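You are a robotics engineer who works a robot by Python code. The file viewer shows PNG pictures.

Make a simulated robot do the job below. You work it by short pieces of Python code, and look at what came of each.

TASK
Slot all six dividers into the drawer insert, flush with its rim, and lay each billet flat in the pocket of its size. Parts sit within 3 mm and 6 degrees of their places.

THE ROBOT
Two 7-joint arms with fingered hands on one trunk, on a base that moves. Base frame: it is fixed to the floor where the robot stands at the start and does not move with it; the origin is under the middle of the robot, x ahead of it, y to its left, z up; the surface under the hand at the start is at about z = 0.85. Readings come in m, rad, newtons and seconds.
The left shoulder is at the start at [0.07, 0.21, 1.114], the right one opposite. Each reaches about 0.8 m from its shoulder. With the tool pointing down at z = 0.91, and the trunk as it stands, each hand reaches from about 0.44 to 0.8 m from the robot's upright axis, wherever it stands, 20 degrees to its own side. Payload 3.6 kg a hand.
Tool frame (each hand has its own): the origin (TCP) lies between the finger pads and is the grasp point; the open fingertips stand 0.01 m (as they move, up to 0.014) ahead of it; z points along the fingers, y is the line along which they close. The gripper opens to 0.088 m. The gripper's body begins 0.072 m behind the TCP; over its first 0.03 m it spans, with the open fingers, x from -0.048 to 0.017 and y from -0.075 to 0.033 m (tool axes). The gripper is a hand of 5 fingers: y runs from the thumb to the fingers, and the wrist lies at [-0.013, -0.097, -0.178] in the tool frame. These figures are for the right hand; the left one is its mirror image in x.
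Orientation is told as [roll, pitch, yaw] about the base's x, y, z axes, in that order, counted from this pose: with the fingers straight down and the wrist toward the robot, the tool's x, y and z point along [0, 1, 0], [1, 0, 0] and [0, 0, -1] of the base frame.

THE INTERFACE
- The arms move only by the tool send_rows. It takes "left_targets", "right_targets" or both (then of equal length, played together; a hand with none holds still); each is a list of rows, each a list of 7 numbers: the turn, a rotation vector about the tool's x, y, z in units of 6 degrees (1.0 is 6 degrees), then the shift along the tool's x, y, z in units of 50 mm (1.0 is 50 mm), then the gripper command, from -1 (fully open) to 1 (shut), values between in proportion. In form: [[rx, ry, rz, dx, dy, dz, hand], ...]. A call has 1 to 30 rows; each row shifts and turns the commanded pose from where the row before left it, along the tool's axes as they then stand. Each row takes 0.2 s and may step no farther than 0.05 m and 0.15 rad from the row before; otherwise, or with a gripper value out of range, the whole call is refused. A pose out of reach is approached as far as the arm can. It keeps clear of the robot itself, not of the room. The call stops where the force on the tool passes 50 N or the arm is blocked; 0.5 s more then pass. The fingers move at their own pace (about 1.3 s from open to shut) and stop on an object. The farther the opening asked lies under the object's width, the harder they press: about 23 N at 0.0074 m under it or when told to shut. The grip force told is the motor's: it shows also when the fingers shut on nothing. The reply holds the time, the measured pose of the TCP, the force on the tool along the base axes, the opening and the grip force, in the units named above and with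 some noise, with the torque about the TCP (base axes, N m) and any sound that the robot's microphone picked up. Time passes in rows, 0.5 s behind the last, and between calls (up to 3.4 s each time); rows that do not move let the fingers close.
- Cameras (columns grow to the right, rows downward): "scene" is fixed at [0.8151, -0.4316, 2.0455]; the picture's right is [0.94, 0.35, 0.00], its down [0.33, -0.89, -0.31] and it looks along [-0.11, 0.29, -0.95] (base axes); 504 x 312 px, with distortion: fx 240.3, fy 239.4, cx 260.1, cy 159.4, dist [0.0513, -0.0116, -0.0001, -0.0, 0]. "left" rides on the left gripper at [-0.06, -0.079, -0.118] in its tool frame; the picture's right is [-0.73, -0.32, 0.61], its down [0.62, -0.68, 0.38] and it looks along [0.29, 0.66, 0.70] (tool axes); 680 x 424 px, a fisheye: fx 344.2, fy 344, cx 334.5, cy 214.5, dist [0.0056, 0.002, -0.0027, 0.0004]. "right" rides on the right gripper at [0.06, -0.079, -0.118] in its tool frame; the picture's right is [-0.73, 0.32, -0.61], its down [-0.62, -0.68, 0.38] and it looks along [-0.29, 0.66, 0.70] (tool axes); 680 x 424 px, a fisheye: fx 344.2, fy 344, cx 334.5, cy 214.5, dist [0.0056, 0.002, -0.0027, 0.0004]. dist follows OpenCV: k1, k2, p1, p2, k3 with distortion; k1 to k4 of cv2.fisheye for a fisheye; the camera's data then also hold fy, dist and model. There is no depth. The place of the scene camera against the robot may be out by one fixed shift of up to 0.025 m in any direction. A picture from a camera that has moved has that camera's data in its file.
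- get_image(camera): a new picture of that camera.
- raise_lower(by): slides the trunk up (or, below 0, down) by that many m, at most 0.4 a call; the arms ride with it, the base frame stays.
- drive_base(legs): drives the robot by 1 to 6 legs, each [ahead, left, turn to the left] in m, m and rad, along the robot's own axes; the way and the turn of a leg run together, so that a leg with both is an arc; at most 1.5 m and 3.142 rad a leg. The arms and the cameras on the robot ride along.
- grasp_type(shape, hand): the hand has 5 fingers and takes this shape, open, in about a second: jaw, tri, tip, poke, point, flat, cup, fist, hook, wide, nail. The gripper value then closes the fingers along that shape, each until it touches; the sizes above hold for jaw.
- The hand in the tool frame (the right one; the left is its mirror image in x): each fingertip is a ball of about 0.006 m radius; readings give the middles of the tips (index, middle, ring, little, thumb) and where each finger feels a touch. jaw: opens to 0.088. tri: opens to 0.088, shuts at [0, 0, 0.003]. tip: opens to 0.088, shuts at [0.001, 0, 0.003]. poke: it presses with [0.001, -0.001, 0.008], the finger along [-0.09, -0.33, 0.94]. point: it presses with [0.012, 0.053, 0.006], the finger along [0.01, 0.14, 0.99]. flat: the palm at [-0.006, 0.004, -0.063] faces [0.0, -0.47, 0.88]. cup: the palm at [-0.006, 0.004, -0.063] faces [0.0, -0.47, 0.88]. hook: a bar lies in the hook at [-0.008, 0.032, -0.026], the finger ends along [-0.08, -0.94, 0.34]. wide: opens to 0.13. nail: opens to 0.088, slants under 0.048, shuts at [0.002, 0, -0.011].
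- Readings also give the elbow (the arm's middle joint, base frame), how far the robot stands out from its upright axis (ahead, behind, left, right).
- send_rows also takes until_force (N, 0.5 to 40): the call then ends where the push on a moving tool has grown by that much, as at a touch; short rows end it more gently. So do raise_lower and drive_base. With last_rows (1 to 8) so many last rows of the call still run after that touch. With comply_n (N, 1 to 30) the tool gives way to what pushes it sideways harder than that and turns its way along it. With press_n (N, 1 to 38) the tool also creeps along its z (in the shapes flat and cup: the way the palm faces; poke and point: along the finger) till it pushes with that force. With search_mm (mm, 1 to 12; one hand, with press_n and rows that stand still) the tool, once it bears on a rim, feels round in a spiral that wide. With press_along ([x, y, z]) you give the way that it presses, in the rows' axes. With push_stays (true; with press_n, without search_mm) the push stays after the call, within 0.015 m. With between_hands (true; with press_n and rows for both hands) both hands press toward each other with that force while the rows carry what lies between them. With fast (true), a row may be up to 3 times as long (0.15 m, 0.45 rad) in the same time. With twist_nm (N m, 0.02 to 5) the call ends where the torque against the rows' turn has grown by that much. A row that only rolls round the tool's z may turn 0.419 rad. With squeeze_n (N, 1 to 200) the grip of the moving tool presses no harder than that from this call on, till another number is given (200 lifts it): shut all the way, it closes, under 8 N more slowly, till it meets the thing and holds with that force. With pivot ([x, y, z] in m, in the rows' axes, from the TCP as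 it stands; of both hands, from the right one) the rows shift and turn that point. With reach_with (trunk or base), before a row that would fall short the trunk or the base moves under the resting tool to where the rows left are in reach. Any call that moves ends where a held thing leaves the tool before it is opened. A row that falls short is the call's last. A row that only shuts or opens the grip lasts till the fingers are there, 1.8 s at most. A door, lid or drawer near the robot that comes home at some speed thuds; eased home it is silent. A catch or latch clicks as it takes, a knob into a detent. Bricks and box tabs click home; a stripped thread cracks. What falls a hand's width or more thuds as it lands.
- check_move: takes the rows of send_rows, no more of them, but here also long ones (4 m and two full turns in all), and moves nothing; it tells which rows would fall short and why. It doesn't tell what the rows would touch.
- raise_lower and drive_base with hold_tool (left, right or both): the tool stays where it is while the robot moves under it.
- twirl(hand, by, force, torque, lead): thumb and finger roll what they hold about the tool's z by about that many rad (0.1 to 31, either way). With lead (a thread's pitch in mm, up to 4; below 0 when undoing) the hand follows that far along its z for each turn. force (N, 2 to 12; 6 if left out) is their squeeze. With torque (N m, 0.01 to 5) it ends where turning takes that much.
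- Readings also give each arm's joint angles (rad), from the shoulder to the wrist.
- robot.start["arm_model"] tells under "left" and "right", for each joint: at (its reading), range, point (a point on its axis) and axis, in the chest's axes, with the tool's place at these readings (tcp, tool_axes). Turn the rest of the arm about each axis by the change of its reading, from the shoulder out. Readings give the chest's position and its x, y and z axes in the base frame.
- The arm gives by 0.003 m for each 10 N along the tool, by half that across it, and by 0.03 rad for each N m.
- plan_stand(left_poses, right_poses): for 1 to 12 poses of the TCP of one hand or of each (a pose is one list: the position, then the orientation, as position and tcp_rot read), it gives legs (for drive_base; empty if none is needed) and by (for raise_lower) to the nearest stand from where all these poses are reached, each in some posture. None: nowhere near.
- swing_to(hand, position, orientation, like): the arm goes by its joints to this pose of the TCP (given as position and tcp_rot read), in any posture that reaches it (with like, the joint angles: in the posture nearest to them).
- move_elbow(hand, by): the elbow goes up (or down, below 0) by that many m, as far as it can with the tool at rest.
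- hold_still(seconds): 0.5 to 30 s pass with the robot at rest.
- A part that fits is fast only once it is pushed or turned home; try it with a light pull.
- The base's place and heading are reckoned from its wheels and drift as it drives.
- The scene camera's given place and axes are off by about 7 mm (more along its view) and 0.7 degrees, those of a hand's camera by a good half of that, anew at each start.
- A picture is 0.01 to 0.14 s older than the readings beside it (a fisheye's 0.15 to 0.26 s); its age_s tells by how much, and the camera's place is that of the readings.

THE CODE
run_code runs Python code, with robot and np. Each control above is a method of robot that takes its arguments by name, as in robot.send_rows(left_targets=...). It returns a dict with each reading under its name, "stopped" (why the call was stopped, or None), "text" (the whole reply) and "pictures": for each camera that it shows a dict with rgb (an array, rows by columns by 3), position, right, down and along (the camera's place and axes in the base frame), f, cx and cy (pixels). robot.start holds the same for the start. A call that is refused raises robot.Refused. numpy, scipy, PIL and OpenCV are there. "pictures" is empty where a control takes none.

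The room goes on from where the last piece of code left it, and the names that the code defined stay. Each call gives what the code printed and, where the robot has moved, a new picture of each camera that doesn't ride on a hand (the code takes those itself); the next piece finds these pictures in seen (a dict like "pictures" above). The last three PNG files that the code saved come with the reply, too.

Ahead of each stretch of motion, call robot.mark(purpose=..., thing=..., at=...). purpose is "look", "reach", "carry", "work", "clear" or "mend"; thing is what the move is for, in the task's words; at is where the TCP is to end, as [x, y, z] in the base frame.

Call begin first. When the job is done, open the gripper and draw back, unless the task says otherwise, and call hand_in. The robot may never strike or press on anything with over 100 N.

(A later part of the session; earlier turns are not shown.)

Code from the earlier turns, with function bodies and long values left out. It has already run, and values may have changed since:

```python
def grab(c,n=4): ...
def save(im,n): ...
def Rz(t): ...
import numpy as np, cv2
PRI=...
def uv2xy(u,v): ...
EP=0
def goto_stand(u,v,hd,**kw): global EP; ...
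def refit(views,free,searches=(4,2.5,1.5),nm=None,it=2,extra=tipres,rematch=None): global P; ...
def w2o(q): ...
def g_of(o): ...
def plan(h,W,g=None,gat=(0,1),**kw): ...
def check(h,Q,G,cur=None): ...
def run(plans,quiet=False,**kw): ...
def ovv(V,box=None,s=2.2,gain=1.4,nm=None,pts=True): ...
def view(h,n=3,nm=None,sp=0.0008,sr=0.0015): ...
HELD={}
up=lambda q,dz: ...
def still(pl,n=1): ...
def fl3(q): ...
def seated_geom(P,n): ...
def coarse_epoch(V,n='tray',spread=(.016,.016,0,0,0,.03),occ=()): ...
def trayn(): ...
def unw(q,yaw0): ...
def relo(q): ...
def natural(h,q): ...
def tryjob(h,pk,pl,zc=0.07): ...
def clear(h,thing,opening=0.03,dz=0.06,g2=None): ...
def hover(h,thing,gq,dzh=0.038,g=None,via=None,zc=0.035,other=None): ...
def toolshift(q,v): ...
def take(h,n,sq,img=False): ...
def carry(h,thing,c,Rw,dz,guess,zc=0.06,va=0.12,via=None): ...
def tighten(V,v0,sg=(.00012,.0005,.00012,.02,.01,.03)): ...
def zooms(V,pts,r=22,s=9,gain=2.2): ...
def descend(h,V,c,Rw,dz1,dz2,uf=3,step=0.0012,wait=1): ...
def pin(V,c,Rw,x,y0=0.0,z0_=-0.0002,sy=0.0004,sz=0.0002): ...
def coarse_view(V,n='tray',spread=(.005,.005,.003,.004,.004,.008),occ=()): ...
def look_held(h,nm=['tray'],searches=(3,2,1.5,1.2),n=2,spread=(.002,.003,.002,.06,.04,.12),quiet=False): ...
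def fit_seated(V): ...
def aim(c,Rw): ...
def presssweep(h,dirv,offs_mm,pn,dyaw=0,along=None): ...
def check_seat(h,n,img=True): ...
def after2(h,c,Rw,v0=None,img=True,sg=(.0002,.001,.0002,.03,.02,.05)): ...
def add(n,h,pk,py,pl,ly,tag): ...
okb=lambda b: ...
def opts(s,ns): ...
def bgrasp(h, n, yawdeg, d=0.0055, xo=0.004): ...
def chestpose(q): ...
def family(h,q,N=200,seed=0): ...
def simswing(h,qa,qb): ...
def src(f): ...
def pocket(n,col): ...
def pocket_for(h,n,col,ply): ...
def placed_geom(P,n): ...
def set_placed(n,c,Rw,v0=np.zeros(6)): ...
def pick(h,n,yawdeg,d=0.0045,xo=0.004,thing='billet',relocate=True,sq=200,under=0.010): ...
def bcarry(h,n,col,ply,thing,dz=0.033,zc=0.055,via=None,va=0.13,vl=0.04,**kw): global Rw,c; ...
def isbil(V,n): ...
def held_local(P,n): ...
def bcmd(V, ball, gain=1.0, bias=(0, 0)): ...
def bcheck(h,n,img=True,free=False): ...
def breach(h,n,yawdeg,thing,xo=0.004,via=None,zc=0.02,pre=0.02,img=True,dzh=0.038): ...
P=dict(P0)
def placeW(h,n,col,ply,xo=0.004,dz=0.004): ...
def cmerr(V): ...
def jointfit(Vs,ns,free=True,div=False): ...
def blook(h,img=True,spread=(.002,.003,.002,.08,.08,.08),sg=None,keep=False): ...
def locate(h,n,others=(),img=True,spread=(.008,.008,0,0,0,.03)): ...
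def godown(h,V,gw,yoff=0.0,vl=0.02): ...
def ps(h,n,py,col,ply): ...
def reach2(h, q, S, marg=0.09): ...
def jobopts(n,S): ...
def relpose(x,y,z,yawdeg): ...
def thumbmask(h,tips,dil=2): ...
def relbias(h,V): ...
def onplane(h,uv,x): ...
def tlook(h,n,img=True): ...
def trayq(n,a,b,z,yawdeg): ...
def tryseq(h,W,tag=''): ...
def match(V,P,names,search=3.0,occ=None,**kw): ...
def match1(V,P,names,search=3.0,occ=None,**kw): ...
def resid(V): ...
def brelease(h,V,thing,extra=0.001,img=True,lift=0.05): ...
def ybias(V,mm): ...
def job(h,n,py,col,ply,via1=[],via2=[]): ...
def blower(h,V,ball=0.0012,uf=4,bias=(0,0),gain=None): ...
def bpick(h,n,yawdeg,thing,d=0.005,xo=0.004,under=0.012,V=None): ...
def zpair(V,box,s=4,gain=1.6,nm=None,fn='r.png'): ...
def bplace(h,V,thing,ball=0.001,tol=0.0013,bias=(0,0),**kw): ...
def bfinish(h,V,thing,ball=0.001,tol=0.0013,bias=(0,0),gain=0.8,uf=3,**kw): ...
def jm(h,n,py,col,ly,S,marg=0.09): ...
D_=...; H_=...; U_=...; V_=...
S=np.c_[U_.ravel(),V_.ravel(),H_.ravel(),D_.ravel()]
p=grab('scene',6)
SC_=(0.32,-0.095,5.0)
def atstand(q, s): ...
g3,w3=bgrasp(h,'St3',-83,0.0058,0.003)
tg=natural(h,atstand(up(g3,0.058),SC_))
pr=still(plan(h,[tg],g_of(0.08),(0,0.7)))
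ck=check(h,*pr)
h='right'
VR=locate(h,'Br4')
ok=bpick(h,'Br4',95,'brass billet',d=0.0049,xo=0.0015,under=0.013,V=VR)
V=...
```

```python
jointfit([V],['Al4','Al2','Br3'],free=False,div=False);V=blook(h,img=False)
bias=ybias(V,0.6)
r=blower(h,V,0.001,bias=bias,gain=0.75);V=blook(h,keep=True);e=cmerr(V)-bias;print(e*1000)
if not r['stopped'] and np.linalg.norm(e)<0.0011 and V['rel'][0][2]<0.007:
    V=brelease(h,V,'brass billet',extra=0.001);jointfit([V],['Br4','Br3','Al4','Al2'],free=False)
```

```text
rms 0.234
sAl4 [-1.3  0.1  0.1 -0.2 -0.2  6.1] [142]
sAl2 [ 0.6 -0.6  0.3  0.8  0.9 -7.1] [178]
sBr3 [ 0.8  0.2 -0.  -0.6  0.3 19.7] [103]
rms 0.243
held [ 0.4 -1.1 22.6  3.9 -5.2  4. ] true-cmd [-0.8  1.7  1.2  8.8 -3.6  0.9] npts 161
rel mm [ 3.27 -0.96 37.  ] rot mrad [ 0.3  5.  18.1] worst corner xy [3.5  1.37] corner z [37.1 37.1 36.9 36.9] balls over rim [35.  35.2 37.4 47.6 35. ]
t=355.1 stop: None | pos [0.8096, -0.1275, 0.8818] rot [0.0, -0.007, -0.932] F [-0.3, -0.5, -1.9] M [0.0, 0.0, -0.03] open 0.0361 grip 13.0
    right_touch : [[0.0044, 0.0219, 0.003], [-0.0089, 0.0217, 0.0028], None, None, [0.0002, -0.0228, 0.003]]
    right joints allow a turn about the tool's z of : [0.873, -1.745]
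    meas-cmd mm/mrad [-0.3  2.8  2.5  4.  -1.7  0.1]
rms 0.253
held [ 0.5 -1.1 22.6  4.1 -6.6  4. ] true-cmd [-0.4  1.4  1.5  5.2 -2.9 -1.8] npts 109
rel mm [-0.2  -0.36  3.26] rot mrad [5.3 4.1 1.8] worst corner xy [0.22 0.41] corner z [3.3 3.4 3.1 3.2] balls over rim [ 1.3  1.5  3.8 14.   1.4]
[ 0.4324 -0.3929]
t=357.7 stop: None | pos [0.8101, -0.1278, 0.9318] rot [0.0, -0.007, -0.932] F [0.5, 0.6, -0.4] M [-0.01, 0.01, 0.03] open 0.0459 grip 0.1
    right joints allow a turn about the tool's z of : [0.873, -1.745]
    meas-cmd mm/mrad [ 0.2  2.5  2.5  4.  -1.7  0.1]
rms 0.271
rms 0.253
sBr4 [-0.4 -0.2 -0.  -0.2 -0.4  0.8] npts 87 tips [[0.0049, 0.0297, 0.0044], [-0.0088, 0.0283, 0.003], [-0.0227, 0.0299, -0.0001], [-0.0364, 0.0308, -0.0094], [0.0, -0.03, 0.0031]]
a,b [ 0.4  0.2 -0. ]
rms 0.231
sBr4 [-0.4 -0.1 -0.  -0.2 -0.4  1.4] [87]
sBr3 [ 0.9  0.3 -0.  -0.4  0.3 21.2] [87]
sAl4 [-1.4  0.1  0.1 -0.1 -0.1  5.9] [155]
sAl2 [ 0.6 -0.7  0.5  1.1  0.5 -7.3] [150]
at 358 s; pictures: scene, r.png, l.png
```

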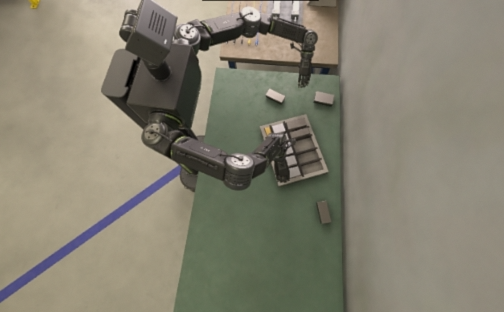

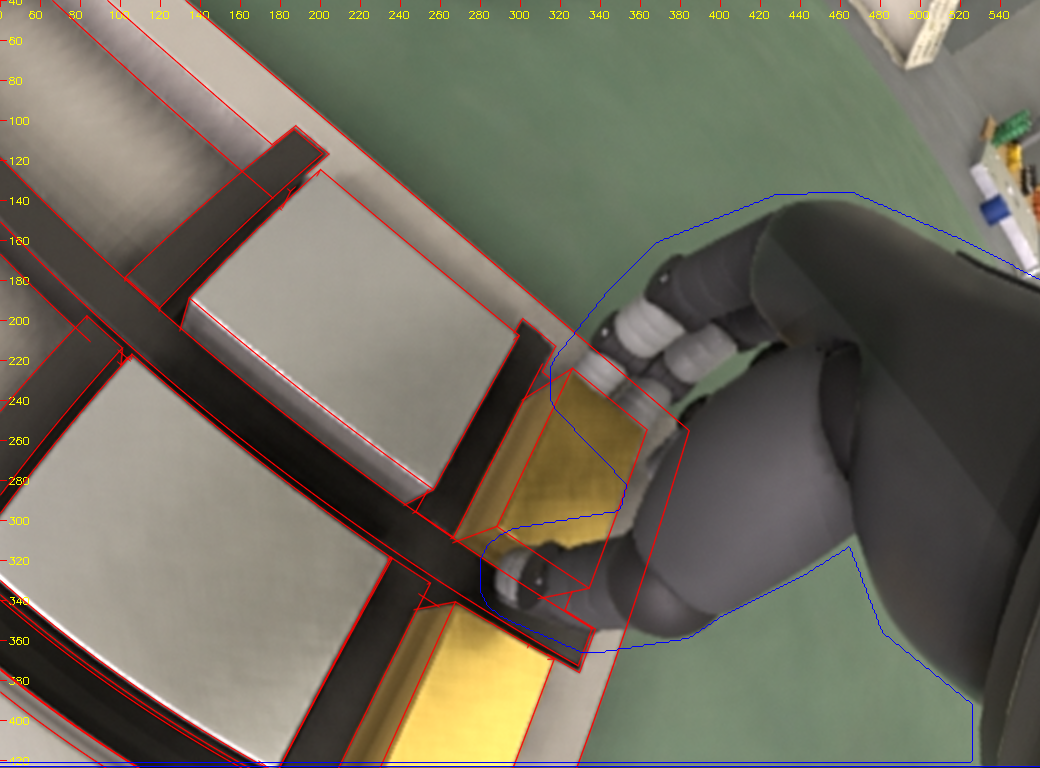

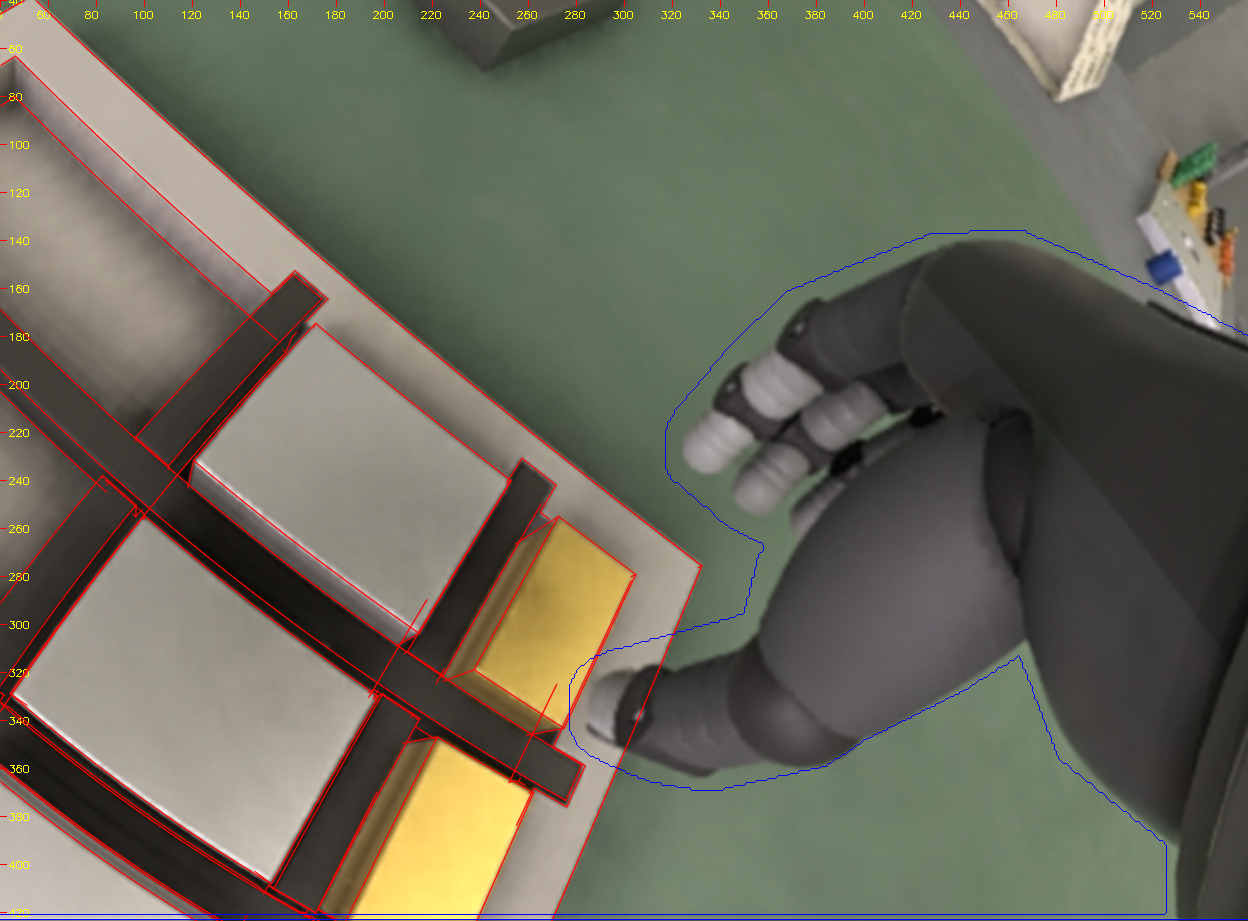

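```python
g5,w5=bgrasp('right','St5',29,0.0058,0.003);tg=natural('right',atstand(toolshift(up(g5,0.058),[0,-0.025,0]),SC_));print(relo(tg))
pr=still(plan('right',[tg],g_of(0.065),(0,0.7),va=0.145));ck=check('right',*pr);print(ck)
if ck.startswith('every'):
    robot.mark(purpose='reach',thing='steel billet',at=fl3(w2o(g5)));r=run({'right':pr})
    robot.mark(purpose='reach',thing='steel billet',at=fl3(w2o(g3)))
    r=goto_stand(*SC_);print(r['stopped'],r['robot x, y, heading'],r['clock'],r['left_position'],r['right_position'],r['left_force'],r['right_force'],r['text'][:300])
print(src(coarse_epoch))
```

```text
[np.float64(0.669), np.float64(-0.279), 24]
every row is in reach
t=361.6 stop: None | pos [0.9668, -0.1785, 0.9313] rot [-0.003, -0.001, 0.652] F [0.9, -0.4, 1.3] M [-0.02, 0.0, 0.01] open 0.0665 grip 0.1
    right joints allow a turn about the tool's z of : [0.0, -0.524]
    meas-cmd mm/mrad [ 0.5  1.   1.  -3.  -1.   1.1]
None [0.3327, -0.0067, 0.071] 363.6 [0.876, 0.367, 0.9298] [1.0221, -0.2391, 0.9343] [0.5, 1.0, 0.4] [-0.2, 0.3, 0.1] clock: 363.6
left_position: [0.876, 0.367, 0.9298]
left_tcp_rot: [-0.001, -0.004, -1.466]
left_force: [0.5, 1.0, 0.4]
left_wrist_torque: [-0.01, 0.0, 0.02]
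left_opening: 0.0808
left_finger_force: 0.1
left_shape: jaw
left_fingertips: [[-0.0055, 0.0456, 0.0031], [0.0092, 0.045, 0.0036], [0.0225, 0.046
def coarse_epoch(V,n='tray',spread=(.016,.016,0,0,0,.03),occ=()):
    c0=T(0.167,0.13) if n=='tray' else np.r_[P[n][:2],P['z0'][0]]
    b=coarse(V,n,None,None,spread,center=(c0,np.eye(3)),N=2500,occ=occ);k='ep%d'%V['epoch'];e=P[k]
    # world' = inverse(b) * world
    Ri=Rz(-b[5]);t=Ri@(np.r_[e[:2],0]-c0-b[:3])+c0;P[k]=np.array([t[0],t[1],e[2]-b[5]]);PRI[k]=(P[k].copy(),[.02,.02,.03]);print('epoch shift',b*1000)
at 364 s; pictures: scene
```

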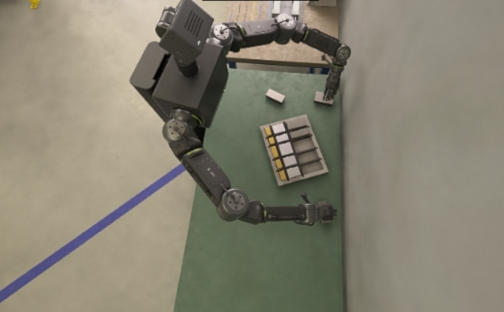

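```python
Vl=view('left',3,trayn()+['St3','St2'],0.0015,0.003);Vr=view('right',3,trayn()+['St5'],0.0015,0.003)
coarse_epoch(Vl,occ=trayn()[1:]+['St3'])
refit([Vl,Vr],['ep%d'%EP,Vl['id'],Vr['id']],(4,3,2),extra=None);refit([Vl,Vr],['ep%d'%EP,Vl['id'],Vr['id'],'St3','St5'],(3,2,1.5),extra=None)
print(P['ep%d'%EP],P['St3'],P['St5']);resid(Vl);resid(Vr)
save(ovv(Vl,(120,0,680,424),2,1.3,pts=False),'l.png');save(ovv(Vr,(0,0,560,424),2,1.3,pts=False),'r.png')
job('left','St3',-83,2,-53);job('left','St2',-98,3,-53);job('right','St5',29,4,-53)
```

```text
epoch shift [-3.3007 -0.5387  0.      0.      0.     -1.1694]
rms 0.259
rms 0.222
[-0.0017  0.0006  0.0145] [0.8722 0.3802 0.114  0.1    0.06  ] [ 1.0476 -0.2149 -1.0594  0.1     0.045 ]
tray 441 0.35 0.2 | sL2 110 0.39 0.18 | sSC 15 0.24 0.12 | sSB 13 0.61 0.33 | sSD 89 0.35 0.13 | sSA 110 0.41 0.14 | sAl3 29 0.67 0.09 | sAl5 16 0.8 0.14 | sAl4 37 0.45 0.15 | sAl2 31 0.3 0.16 | sAl1 4 0.39 0.41 | sSt1 92 0.5 0.22 | sSt4 107 0.43 0.21 | St3 167 0.44 0.11 | St2 124 0.54 0.26 | 
tray 206 0.22 0.14 | sSD 68 0.26 0.1 | St5 150 0.42 0.19 | 
St3 [np.float64(0.568), np.float64(0.334), -88] [np.float64(0.523), np.float64(0.034), -58]
 5 every row is in reach
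St2 [np.float64(0.308), np.float64(0.276), -103] [np.float64(0.559), np.float64(-0.024), -58]
 9 every row is in reach
St5 [np.float64(0.694), np.float64(-0.27), 24] [np.float64(0.598), np.float64(-0.071), -58]
 7 every row is in reach
at 364 s; pictures: scene, l.png, r.png
```

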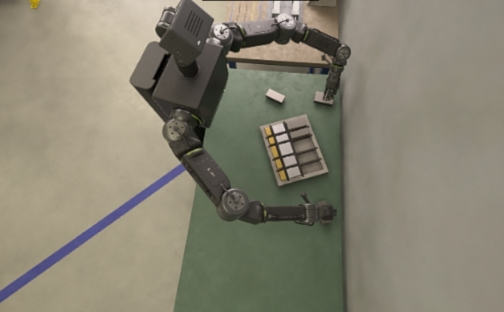

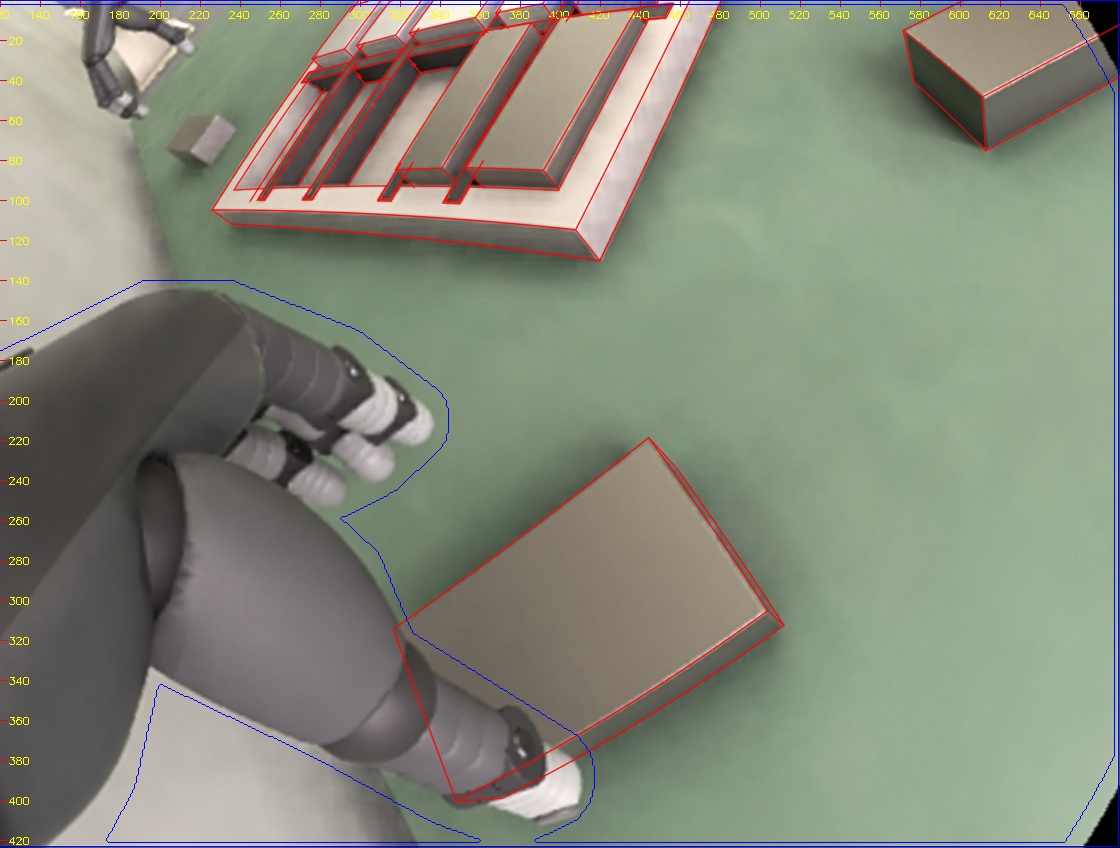

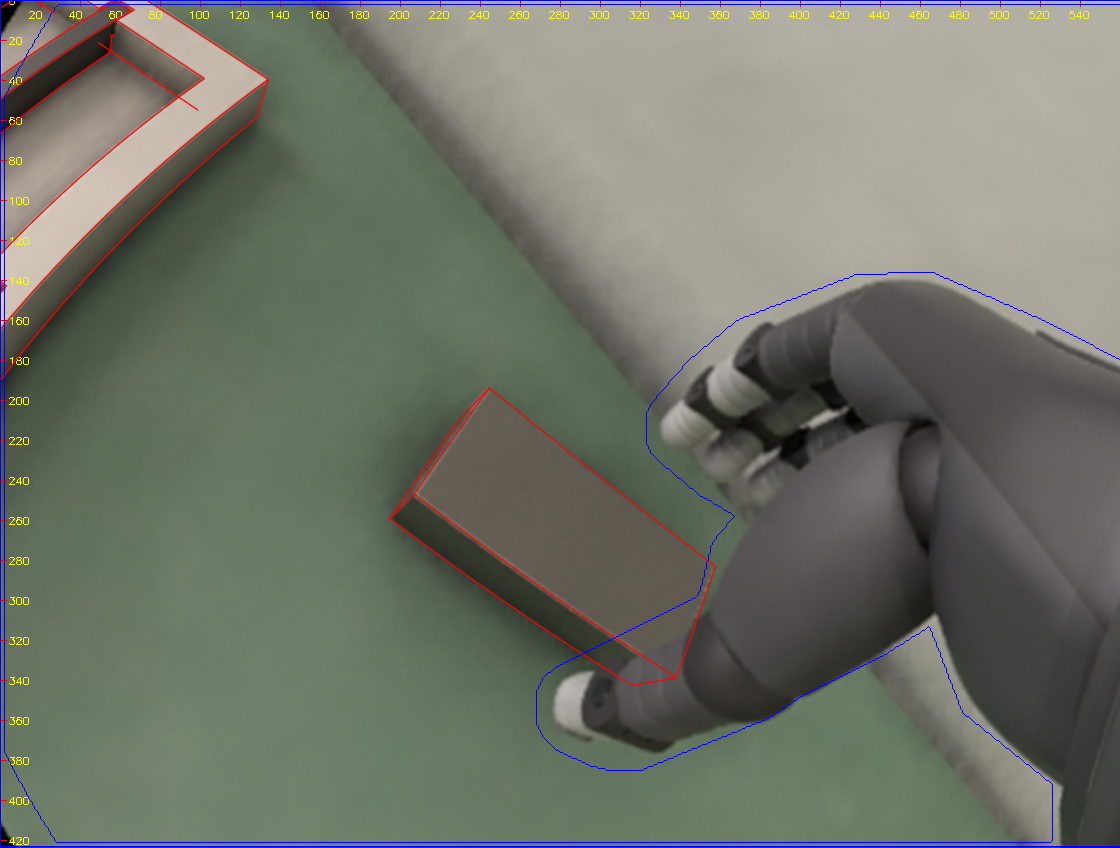

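```python
h='left'
ok=bpick(h,'St3',-83,'steel billet',d=0.006,xo=0.003,under=0.026,V=Vl);print(ok)
V=look_held(h,[],spread=(.001,.002,.001,.02,.02,.03));zpair(V,(260,140,520,410),3.2,1.5,['held'])
```

```text
t=365.7 stop: None | pos [0.8765, 0.3657, 0.8715] rot [-0.002, -0.004, -1.466] F [-0.7, -0.1, 0.2] M [0.03, 0.01, 0.02] open 0.0808 grip 0.0
    left joints allow a turn about the tool's z of : [0.0, -0.873]
    meas-cmd mm/mrad [ 0.1 -0.7 -1.  -1.3 -4.1  4.6]
rms 0.494
in tool [ 1.3 -1.1 19.8]
t=367.2 stop: None | pos [0.8757, 0.3669, 0.8718] rot [-0.002, -0.004, -1.468] F [1.3, 3.0, 0.2] M [0.03, 0.0, -0.03] open 0.0492 grip 23.1
    left_mean force : [0.37, 0.76, -0.03]
    left_touch : [[-0.0039, 0.0294, 0.0039], [0.0088, 0.0299, 0.0032], [0.024, 0.0303, -0.0004], None, [0.0005, -0.0292, 0.0031]]
    right_mean force : [0.14, 0.04, -0.17]
    left joints allow a turn about the tool's z of : [0.0, -0.873]
    meas-cmd mm/mrad [-0.7  0.5 -0.7 -1.3 -4.1  2.6]
rms 0.202
held [  2.   -1.5  20.4  15.   14.1 -11.7] true-cmd [ 0.4  1.7 -1.4  1.2 -3.   2.1]
True
rms 0.188
held [  2.1  -1.4  20.4  14.3  14.9 -12.1] true-cmd [ 0.4  1.7 -1.4  1.2 -3.   2.1]
at 367 s; pictures: scene, r.png
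```

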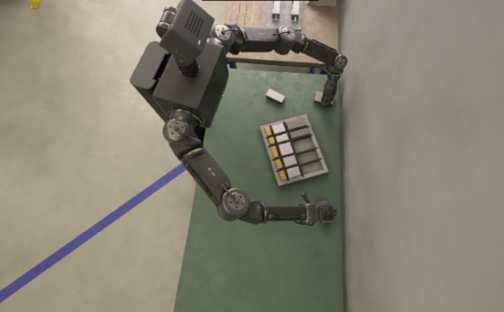

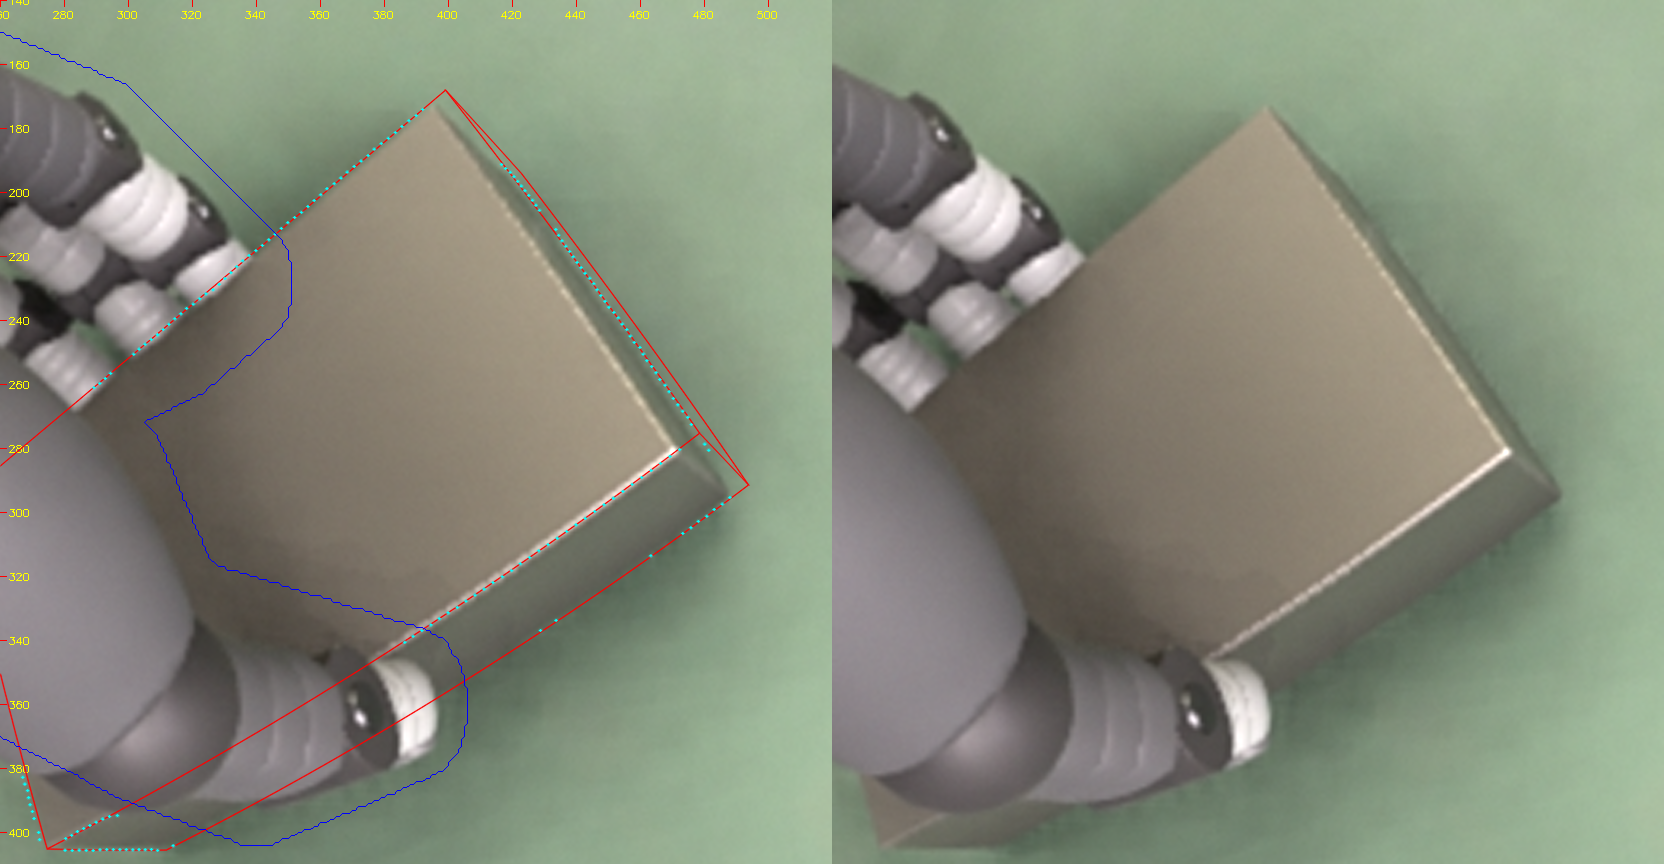

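```python
P[V['hold']]=np.array([4.6,-0.7,21.7,5,0,-5])/1000;PRI[V['hold']]=(P[V['hold']].copy(),[.002,.002,.002,.02,.02,.03])
refit([V],[V['hold']],(2,1.5,1.2),extra=None);print(P[V['hold']]*1000);zpair(V,(260,140,520,410),2.6,1.5,['held'],'l.png')
HELD[h]['v']=P[V['hold']].copy();HELD[h]['v'][3:5]=0
r=bcarry(h,'St3',2,-53,'steel billet',dz=0.042,zc=0.062,vl=0.032,va=0.11)
if r:
    V=blook(h,img=False,keep=True,sg=[.001,.002,.0015,.03,.04,.04]);zpair(V,(255,150,515,415),3.2,1.6,['held'])
```

```text
rms 0.236
[ 4.3597 -0.7601 21.2975  5.4572 -2.8071 -3.2435]
14 every row is in reach
t=370.6 stop: None | pos [0.8505, 0.0621, 0.9189] rot [-0.003, 0.008, -0.942] F [-0.1, -0.3, -12.1] M [-0.03, 0.04, 0.01] open 0.0479 grip 22.1
    left_touch : [[-0.005, 0.0302, 0.0047], [0.0098, 0.0298, 0.0031], [0.0231, 0.0299, 0.0], None, [0.0004, -0.0309, 0.0016]]
    left joints allow a turn about the tool's z of : [1.396, -2.618]
    meas-cmd mm/mrad [-1.2 -1.4  0.6 -3.   8.  -0.3]
rms 0.313
held [  3.6  -0.5  23.2  -4.8 -22.  -20.9] true-cmd [-1.5 -2.7 -0.9 -0.1  4.3 -3.4] npts 222
rel mm [-3.62 -1.34 39.17] rot mrad [-0.5 22.1 14.3] worst corner xy [4.06 2.05] corner z [40.3 40.3 38.1 38.1] balls over rim [36.1 37.3 40.3 50.1 37.5]
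at 371 s; pictures: scene, l.png, r.png
```

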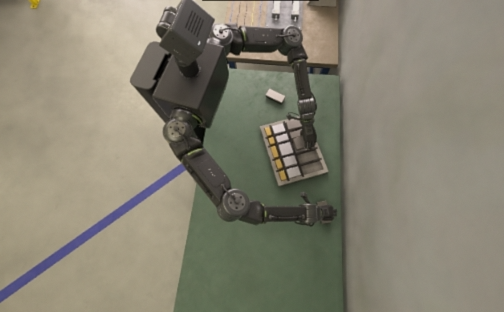

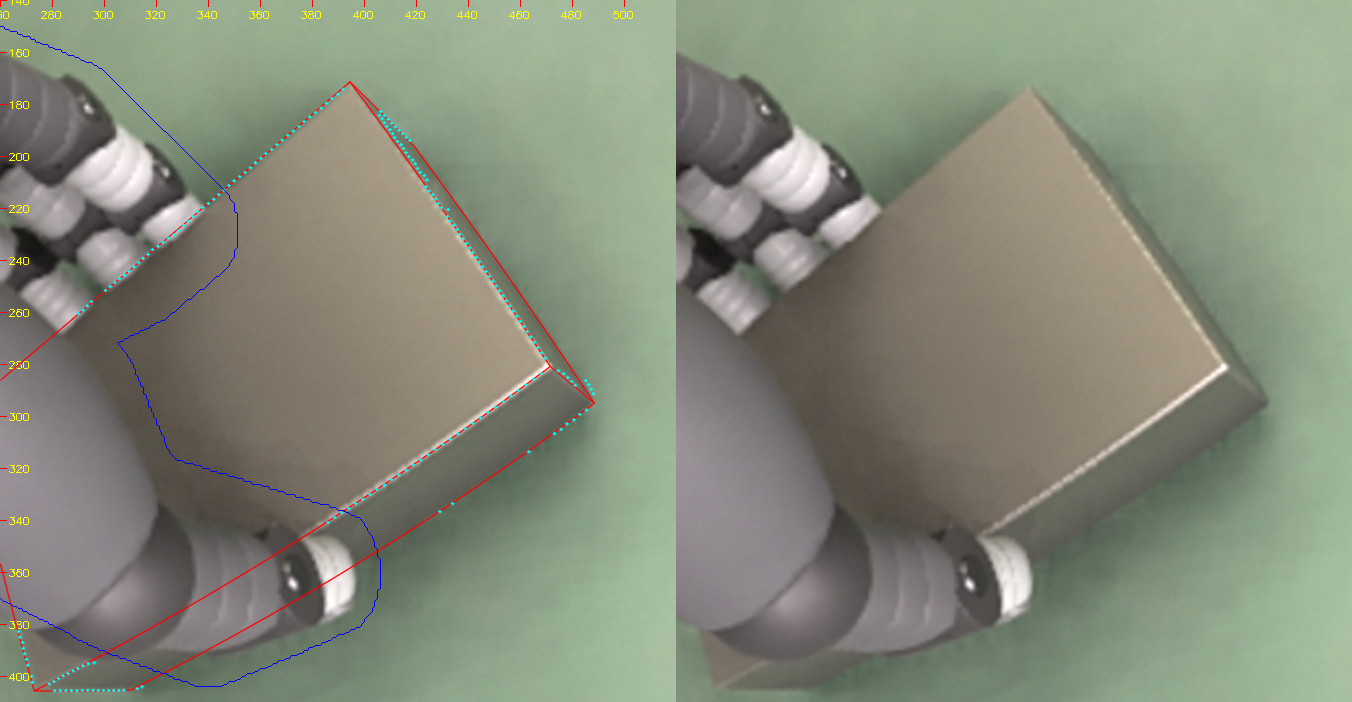

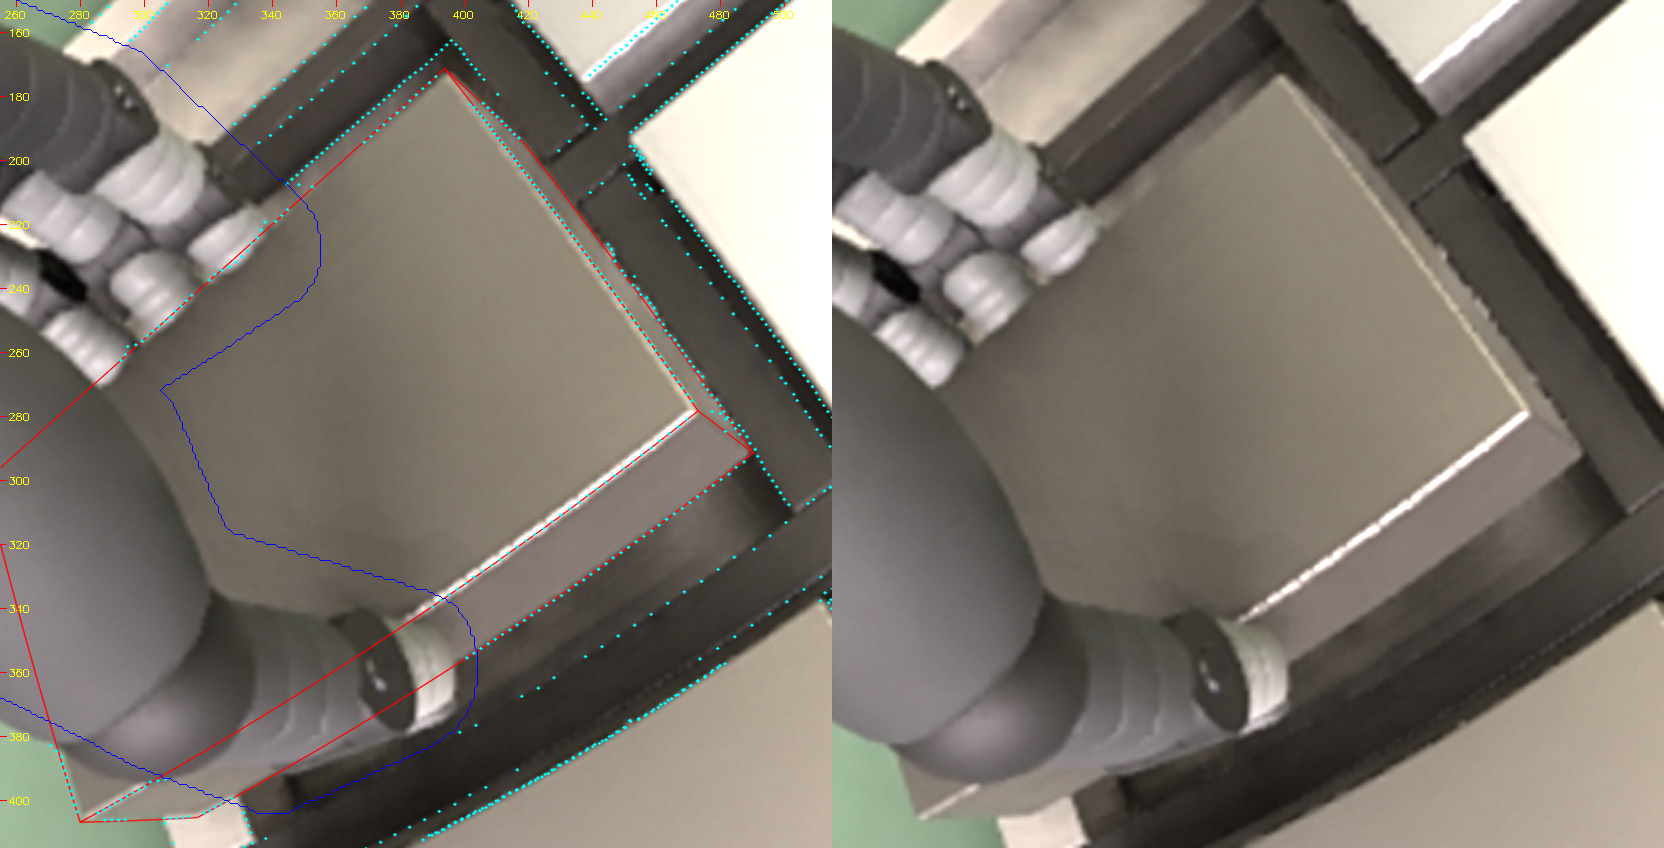

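```python
bias=ybias(V,0.5)
r=blower(h,V,0.001,bias=bias,gain=0.85);V=blook(h,keep=True,sg=[.0003,.0008,.0005,.01,.01,.02]);e=cmerr(V)-bias;print(e*1000)
if not r['stopped'] and np.linalg.norm(e)<0.0012 and V['rel'][0][2]<0.007 and abs(V['rel'][1][2])<0.025:
    V=brelease(h,V,'steel billet',extra=0.002);jointfit([V],['St3','St4'],free=False)
```

```text
t=372.8 stop: None | pos [0.852, 0.0642, 0.8826] rot [0.001, 0.006, -0.952] F [0.2, 0.2, -11.1] M [-0.01, 0.05, 0.01] open 0.0475 grip 22.8
    left_touch : [[-0.0054, 0.0302, 0.0032], [0.009, 0.0302, 0.0036], [0.0229, 0.0297, 0.0], None, [0.0004, -0.0296, 0.003]]
    left joints allow a turn about the tool's z of : [1.396, -2.618]
    meas-cmd mm/mrad [-1.6 -1.6 -0.6  1.   6.   1.9]
rms 0.288
held [  3.5  -0.5  23.3  -6.  -27.3 -12.8] true-cmd [-2.3  3.8 -3.  10.9 18.6  3.1] npts 180
rel mm [2.81 5.24 1.95] rot mrad [12.6 16.2  0.6] worst corner xy [2.83 5.28] corner z [2.4 3.1 0.8 1.5] balls over rim [-1.6 -0.2  3.  12.9  0.9]
[2.9394 5.6366]
at 373 s; pictures: scene, r.png
```

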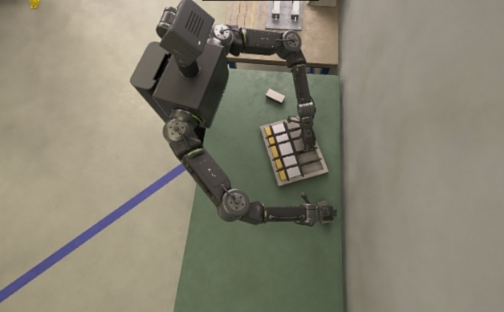

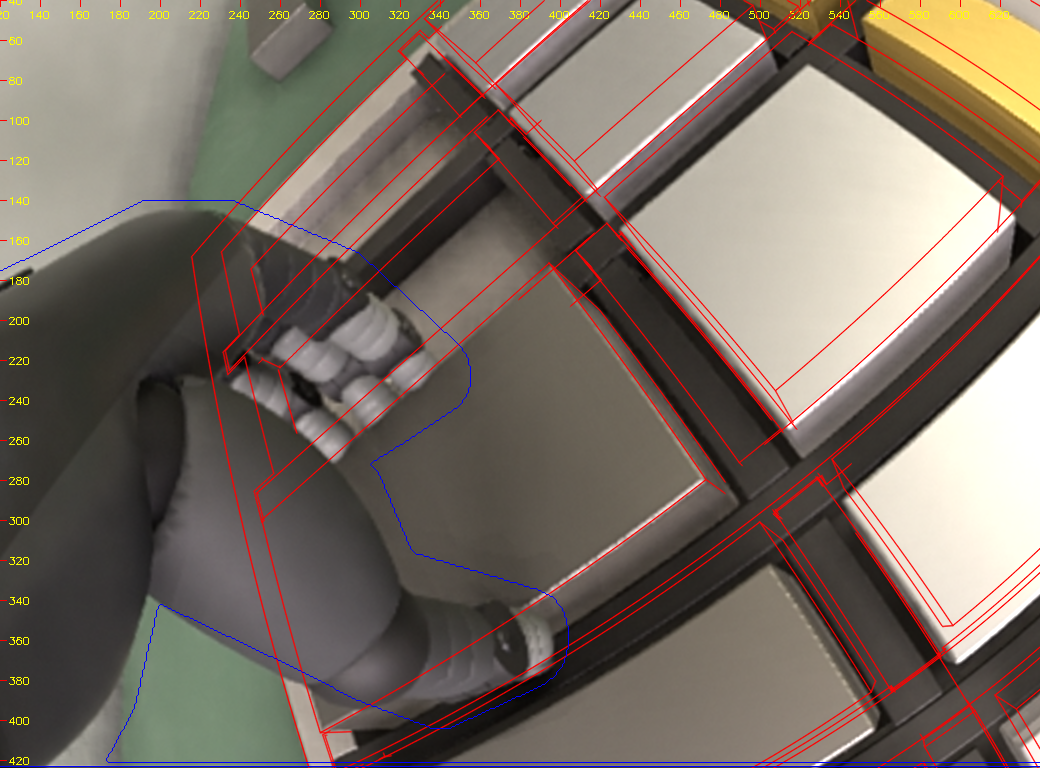

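```python
if 'coarse_view0' not in globals(): coarse_view0=coarse_view
def coarse_view(V,n='tray',spread=None,occ=()):
    # the arm readings are good to 2 mm; the placed parts and a wide first search do the rest
    nm=V['names'];V['names']=[x for x in nm if x not in occ];o=V.get('occ');V['occ']=list(o or [])+list(occ)
    refit([V],[V['id']],(6,4),extra=None);V['names']=nm;V['occ']=o
V=blook(h,keep=True,sg=[.0003,.0008,.0005,.01,.01,.02]);e=cmerr(V)-bias;print(e*1000);resid(V)
```

```text
rms 0.495
rms 0.379
held [  3.5  -0.4  23.4  -7.  -27.3 -12.4] true-cmd [-0.9 -2.7  0.7  6.   2.5  0.2] npts 194
rel mm [-0.1  -1.2   5.54] rot mrad [-4.3 21.3 -2.8] worst corner xy [0.2  1.35] corner z [6.7 6.5 4.6 4.3] balls over rim [ 2.6  4.   7.1 16.9  4. ]
[ 0.0717 -0.6688]
tray 149 0.36 0.24 | sL1 147 0.33 0.19 | sL2 323 0.45 0.4 | sSC 98 0.36 0.28 | sSB 39 0.56 0.32 | sSD 86 0.33 0.19 | sSA 46 0.32 0.17 | sAl3 268 1.09 0.56 | sAl5 155 0.53 0.26 | sAl4 105 0.86 0.28 | sAl2 130 1.21 0.66 | sAl1 32 1.44 1.14 | sBr5 167 0.45 0.16 | sSt4 111 0.94 0.3 | sBr3 90 0.55 0.19 | sBr4 16 0.96 0.27 | held 194 0.63 0.12 |
at 373 s; pictures: r.png
```

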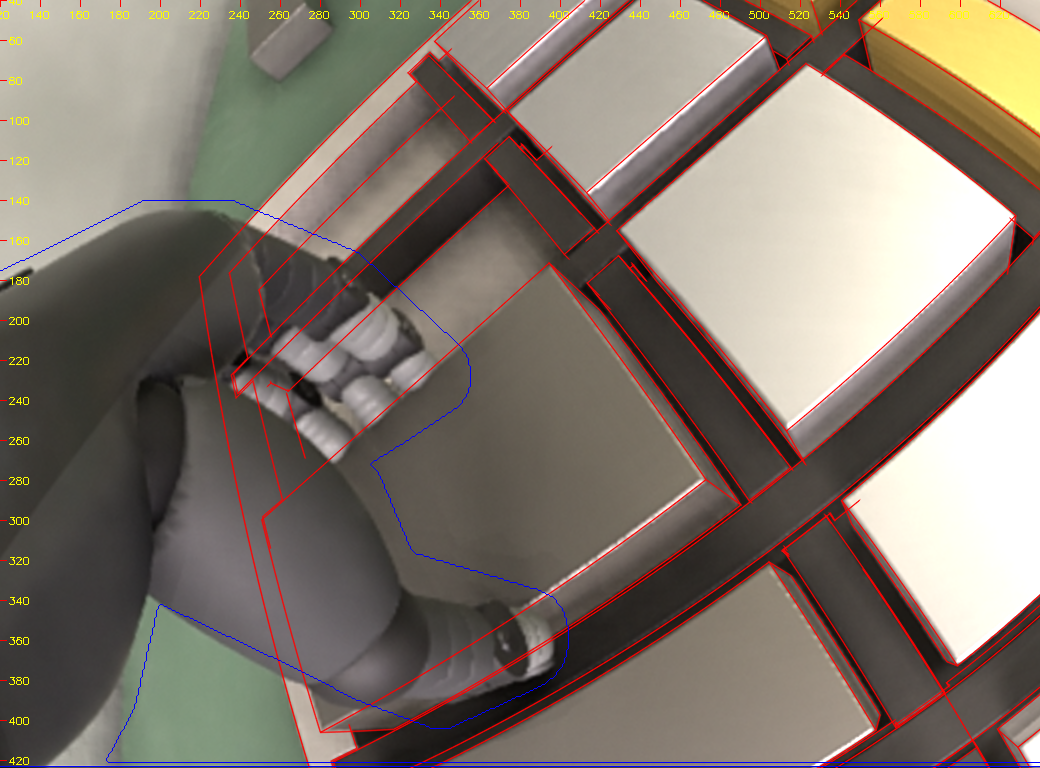

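```python
V=brelease(h,V,'steel billet',extra=0.002);jointfit([V],['St3','St4','Al3','Al2'],free=False)
```

```text
t=375.6 stop: None | pos [0.8538, 0.0658, 0.9322] rot [0.006, 0.002, -0.953] F [0.1, -0.4, 0.7] M [0.01, -0.03, 0.0] open 0.0643 grip 0.0
    left joints allow a turn about the tool's z of : [1.396, -2.618]
    meas-cmd mm/mrad [ 0.2 -0.  -1.   6.   2.   0.9]
rms 0.365
rms 0.35
rms 0.33
sSt3 [-0.6 -1.3  0.1 -0.9 -0.2  7.1] npts 162 tips [[-0.0048, 0.037, 0.0048], [0.009, 0.0378, 0.0046], [0.0236, 0.0385, 0.0004], [0.0363, 0.038, -0.0112], [-0.0002, -0.0377, 0.0034]]
a,b [ 1.3 -0.6  0.1]
rms 0.235
sSt3 [-0.7 -1.2  0.1 -1.  -0.3  7.8] [161]
sSt4 [-0.7  0.4 -0.  -0.1 -0.2  9. ] [47]
sAl3 [ 0.4 -0.7  0.4  0.4  0.8 -8.5] [182]
sAl2 [ 0.3 -0.7  0.4  3.7 -0.1 -6.1] [146]
at 376 s; pictures: scene, l.png
```

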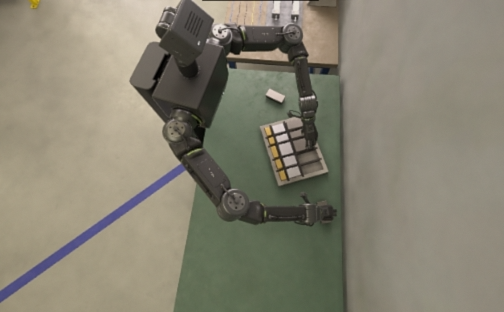

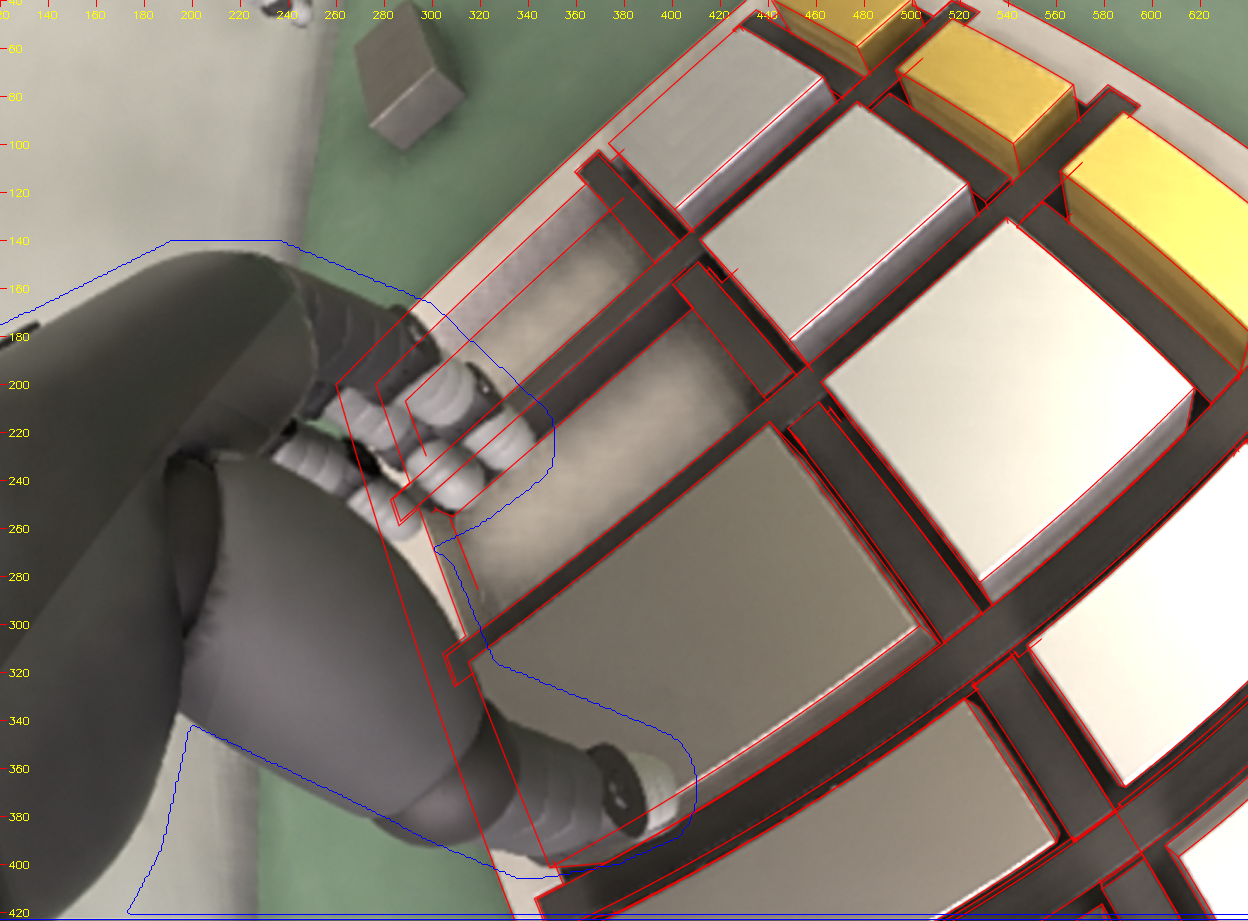

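```python
VL=breach(h,'St2',-98,'steel billet',xo=0.003,zc=0.02,img=False)
if VL is not None: zpair(VL,(295,190,525,400),3.4,1.4)
```

```text
11 every row is in reach
t=378.1 stop: None | pos [0.6206, 0.2919, 0.9111] rot [-0.003, 0.001, -1.729] F [-0.2, 0.1, 0.7] M [0.03, -0.01, -0.03] open 0.0658 grip 0.0
    left joints allow a turn about the tool's z of : [2.443, -0.698]
    meas-cmd mm/mrad [-0.8  1.5 -0.5 -3.   1.  -0.1]
rms 0.238
St2 moved [ 1.   1.2 -0.2] [ 0.6193  0.3008 -0.1437  0.1     0.045 ] true-cmd [-0.1  1.1  2.8 -0.9 -2.2 -0.2] npts 195
npts 195 top in tool [ 4.1 -0.3 39.8]
at 378 s; pictures: scene, r.png
```

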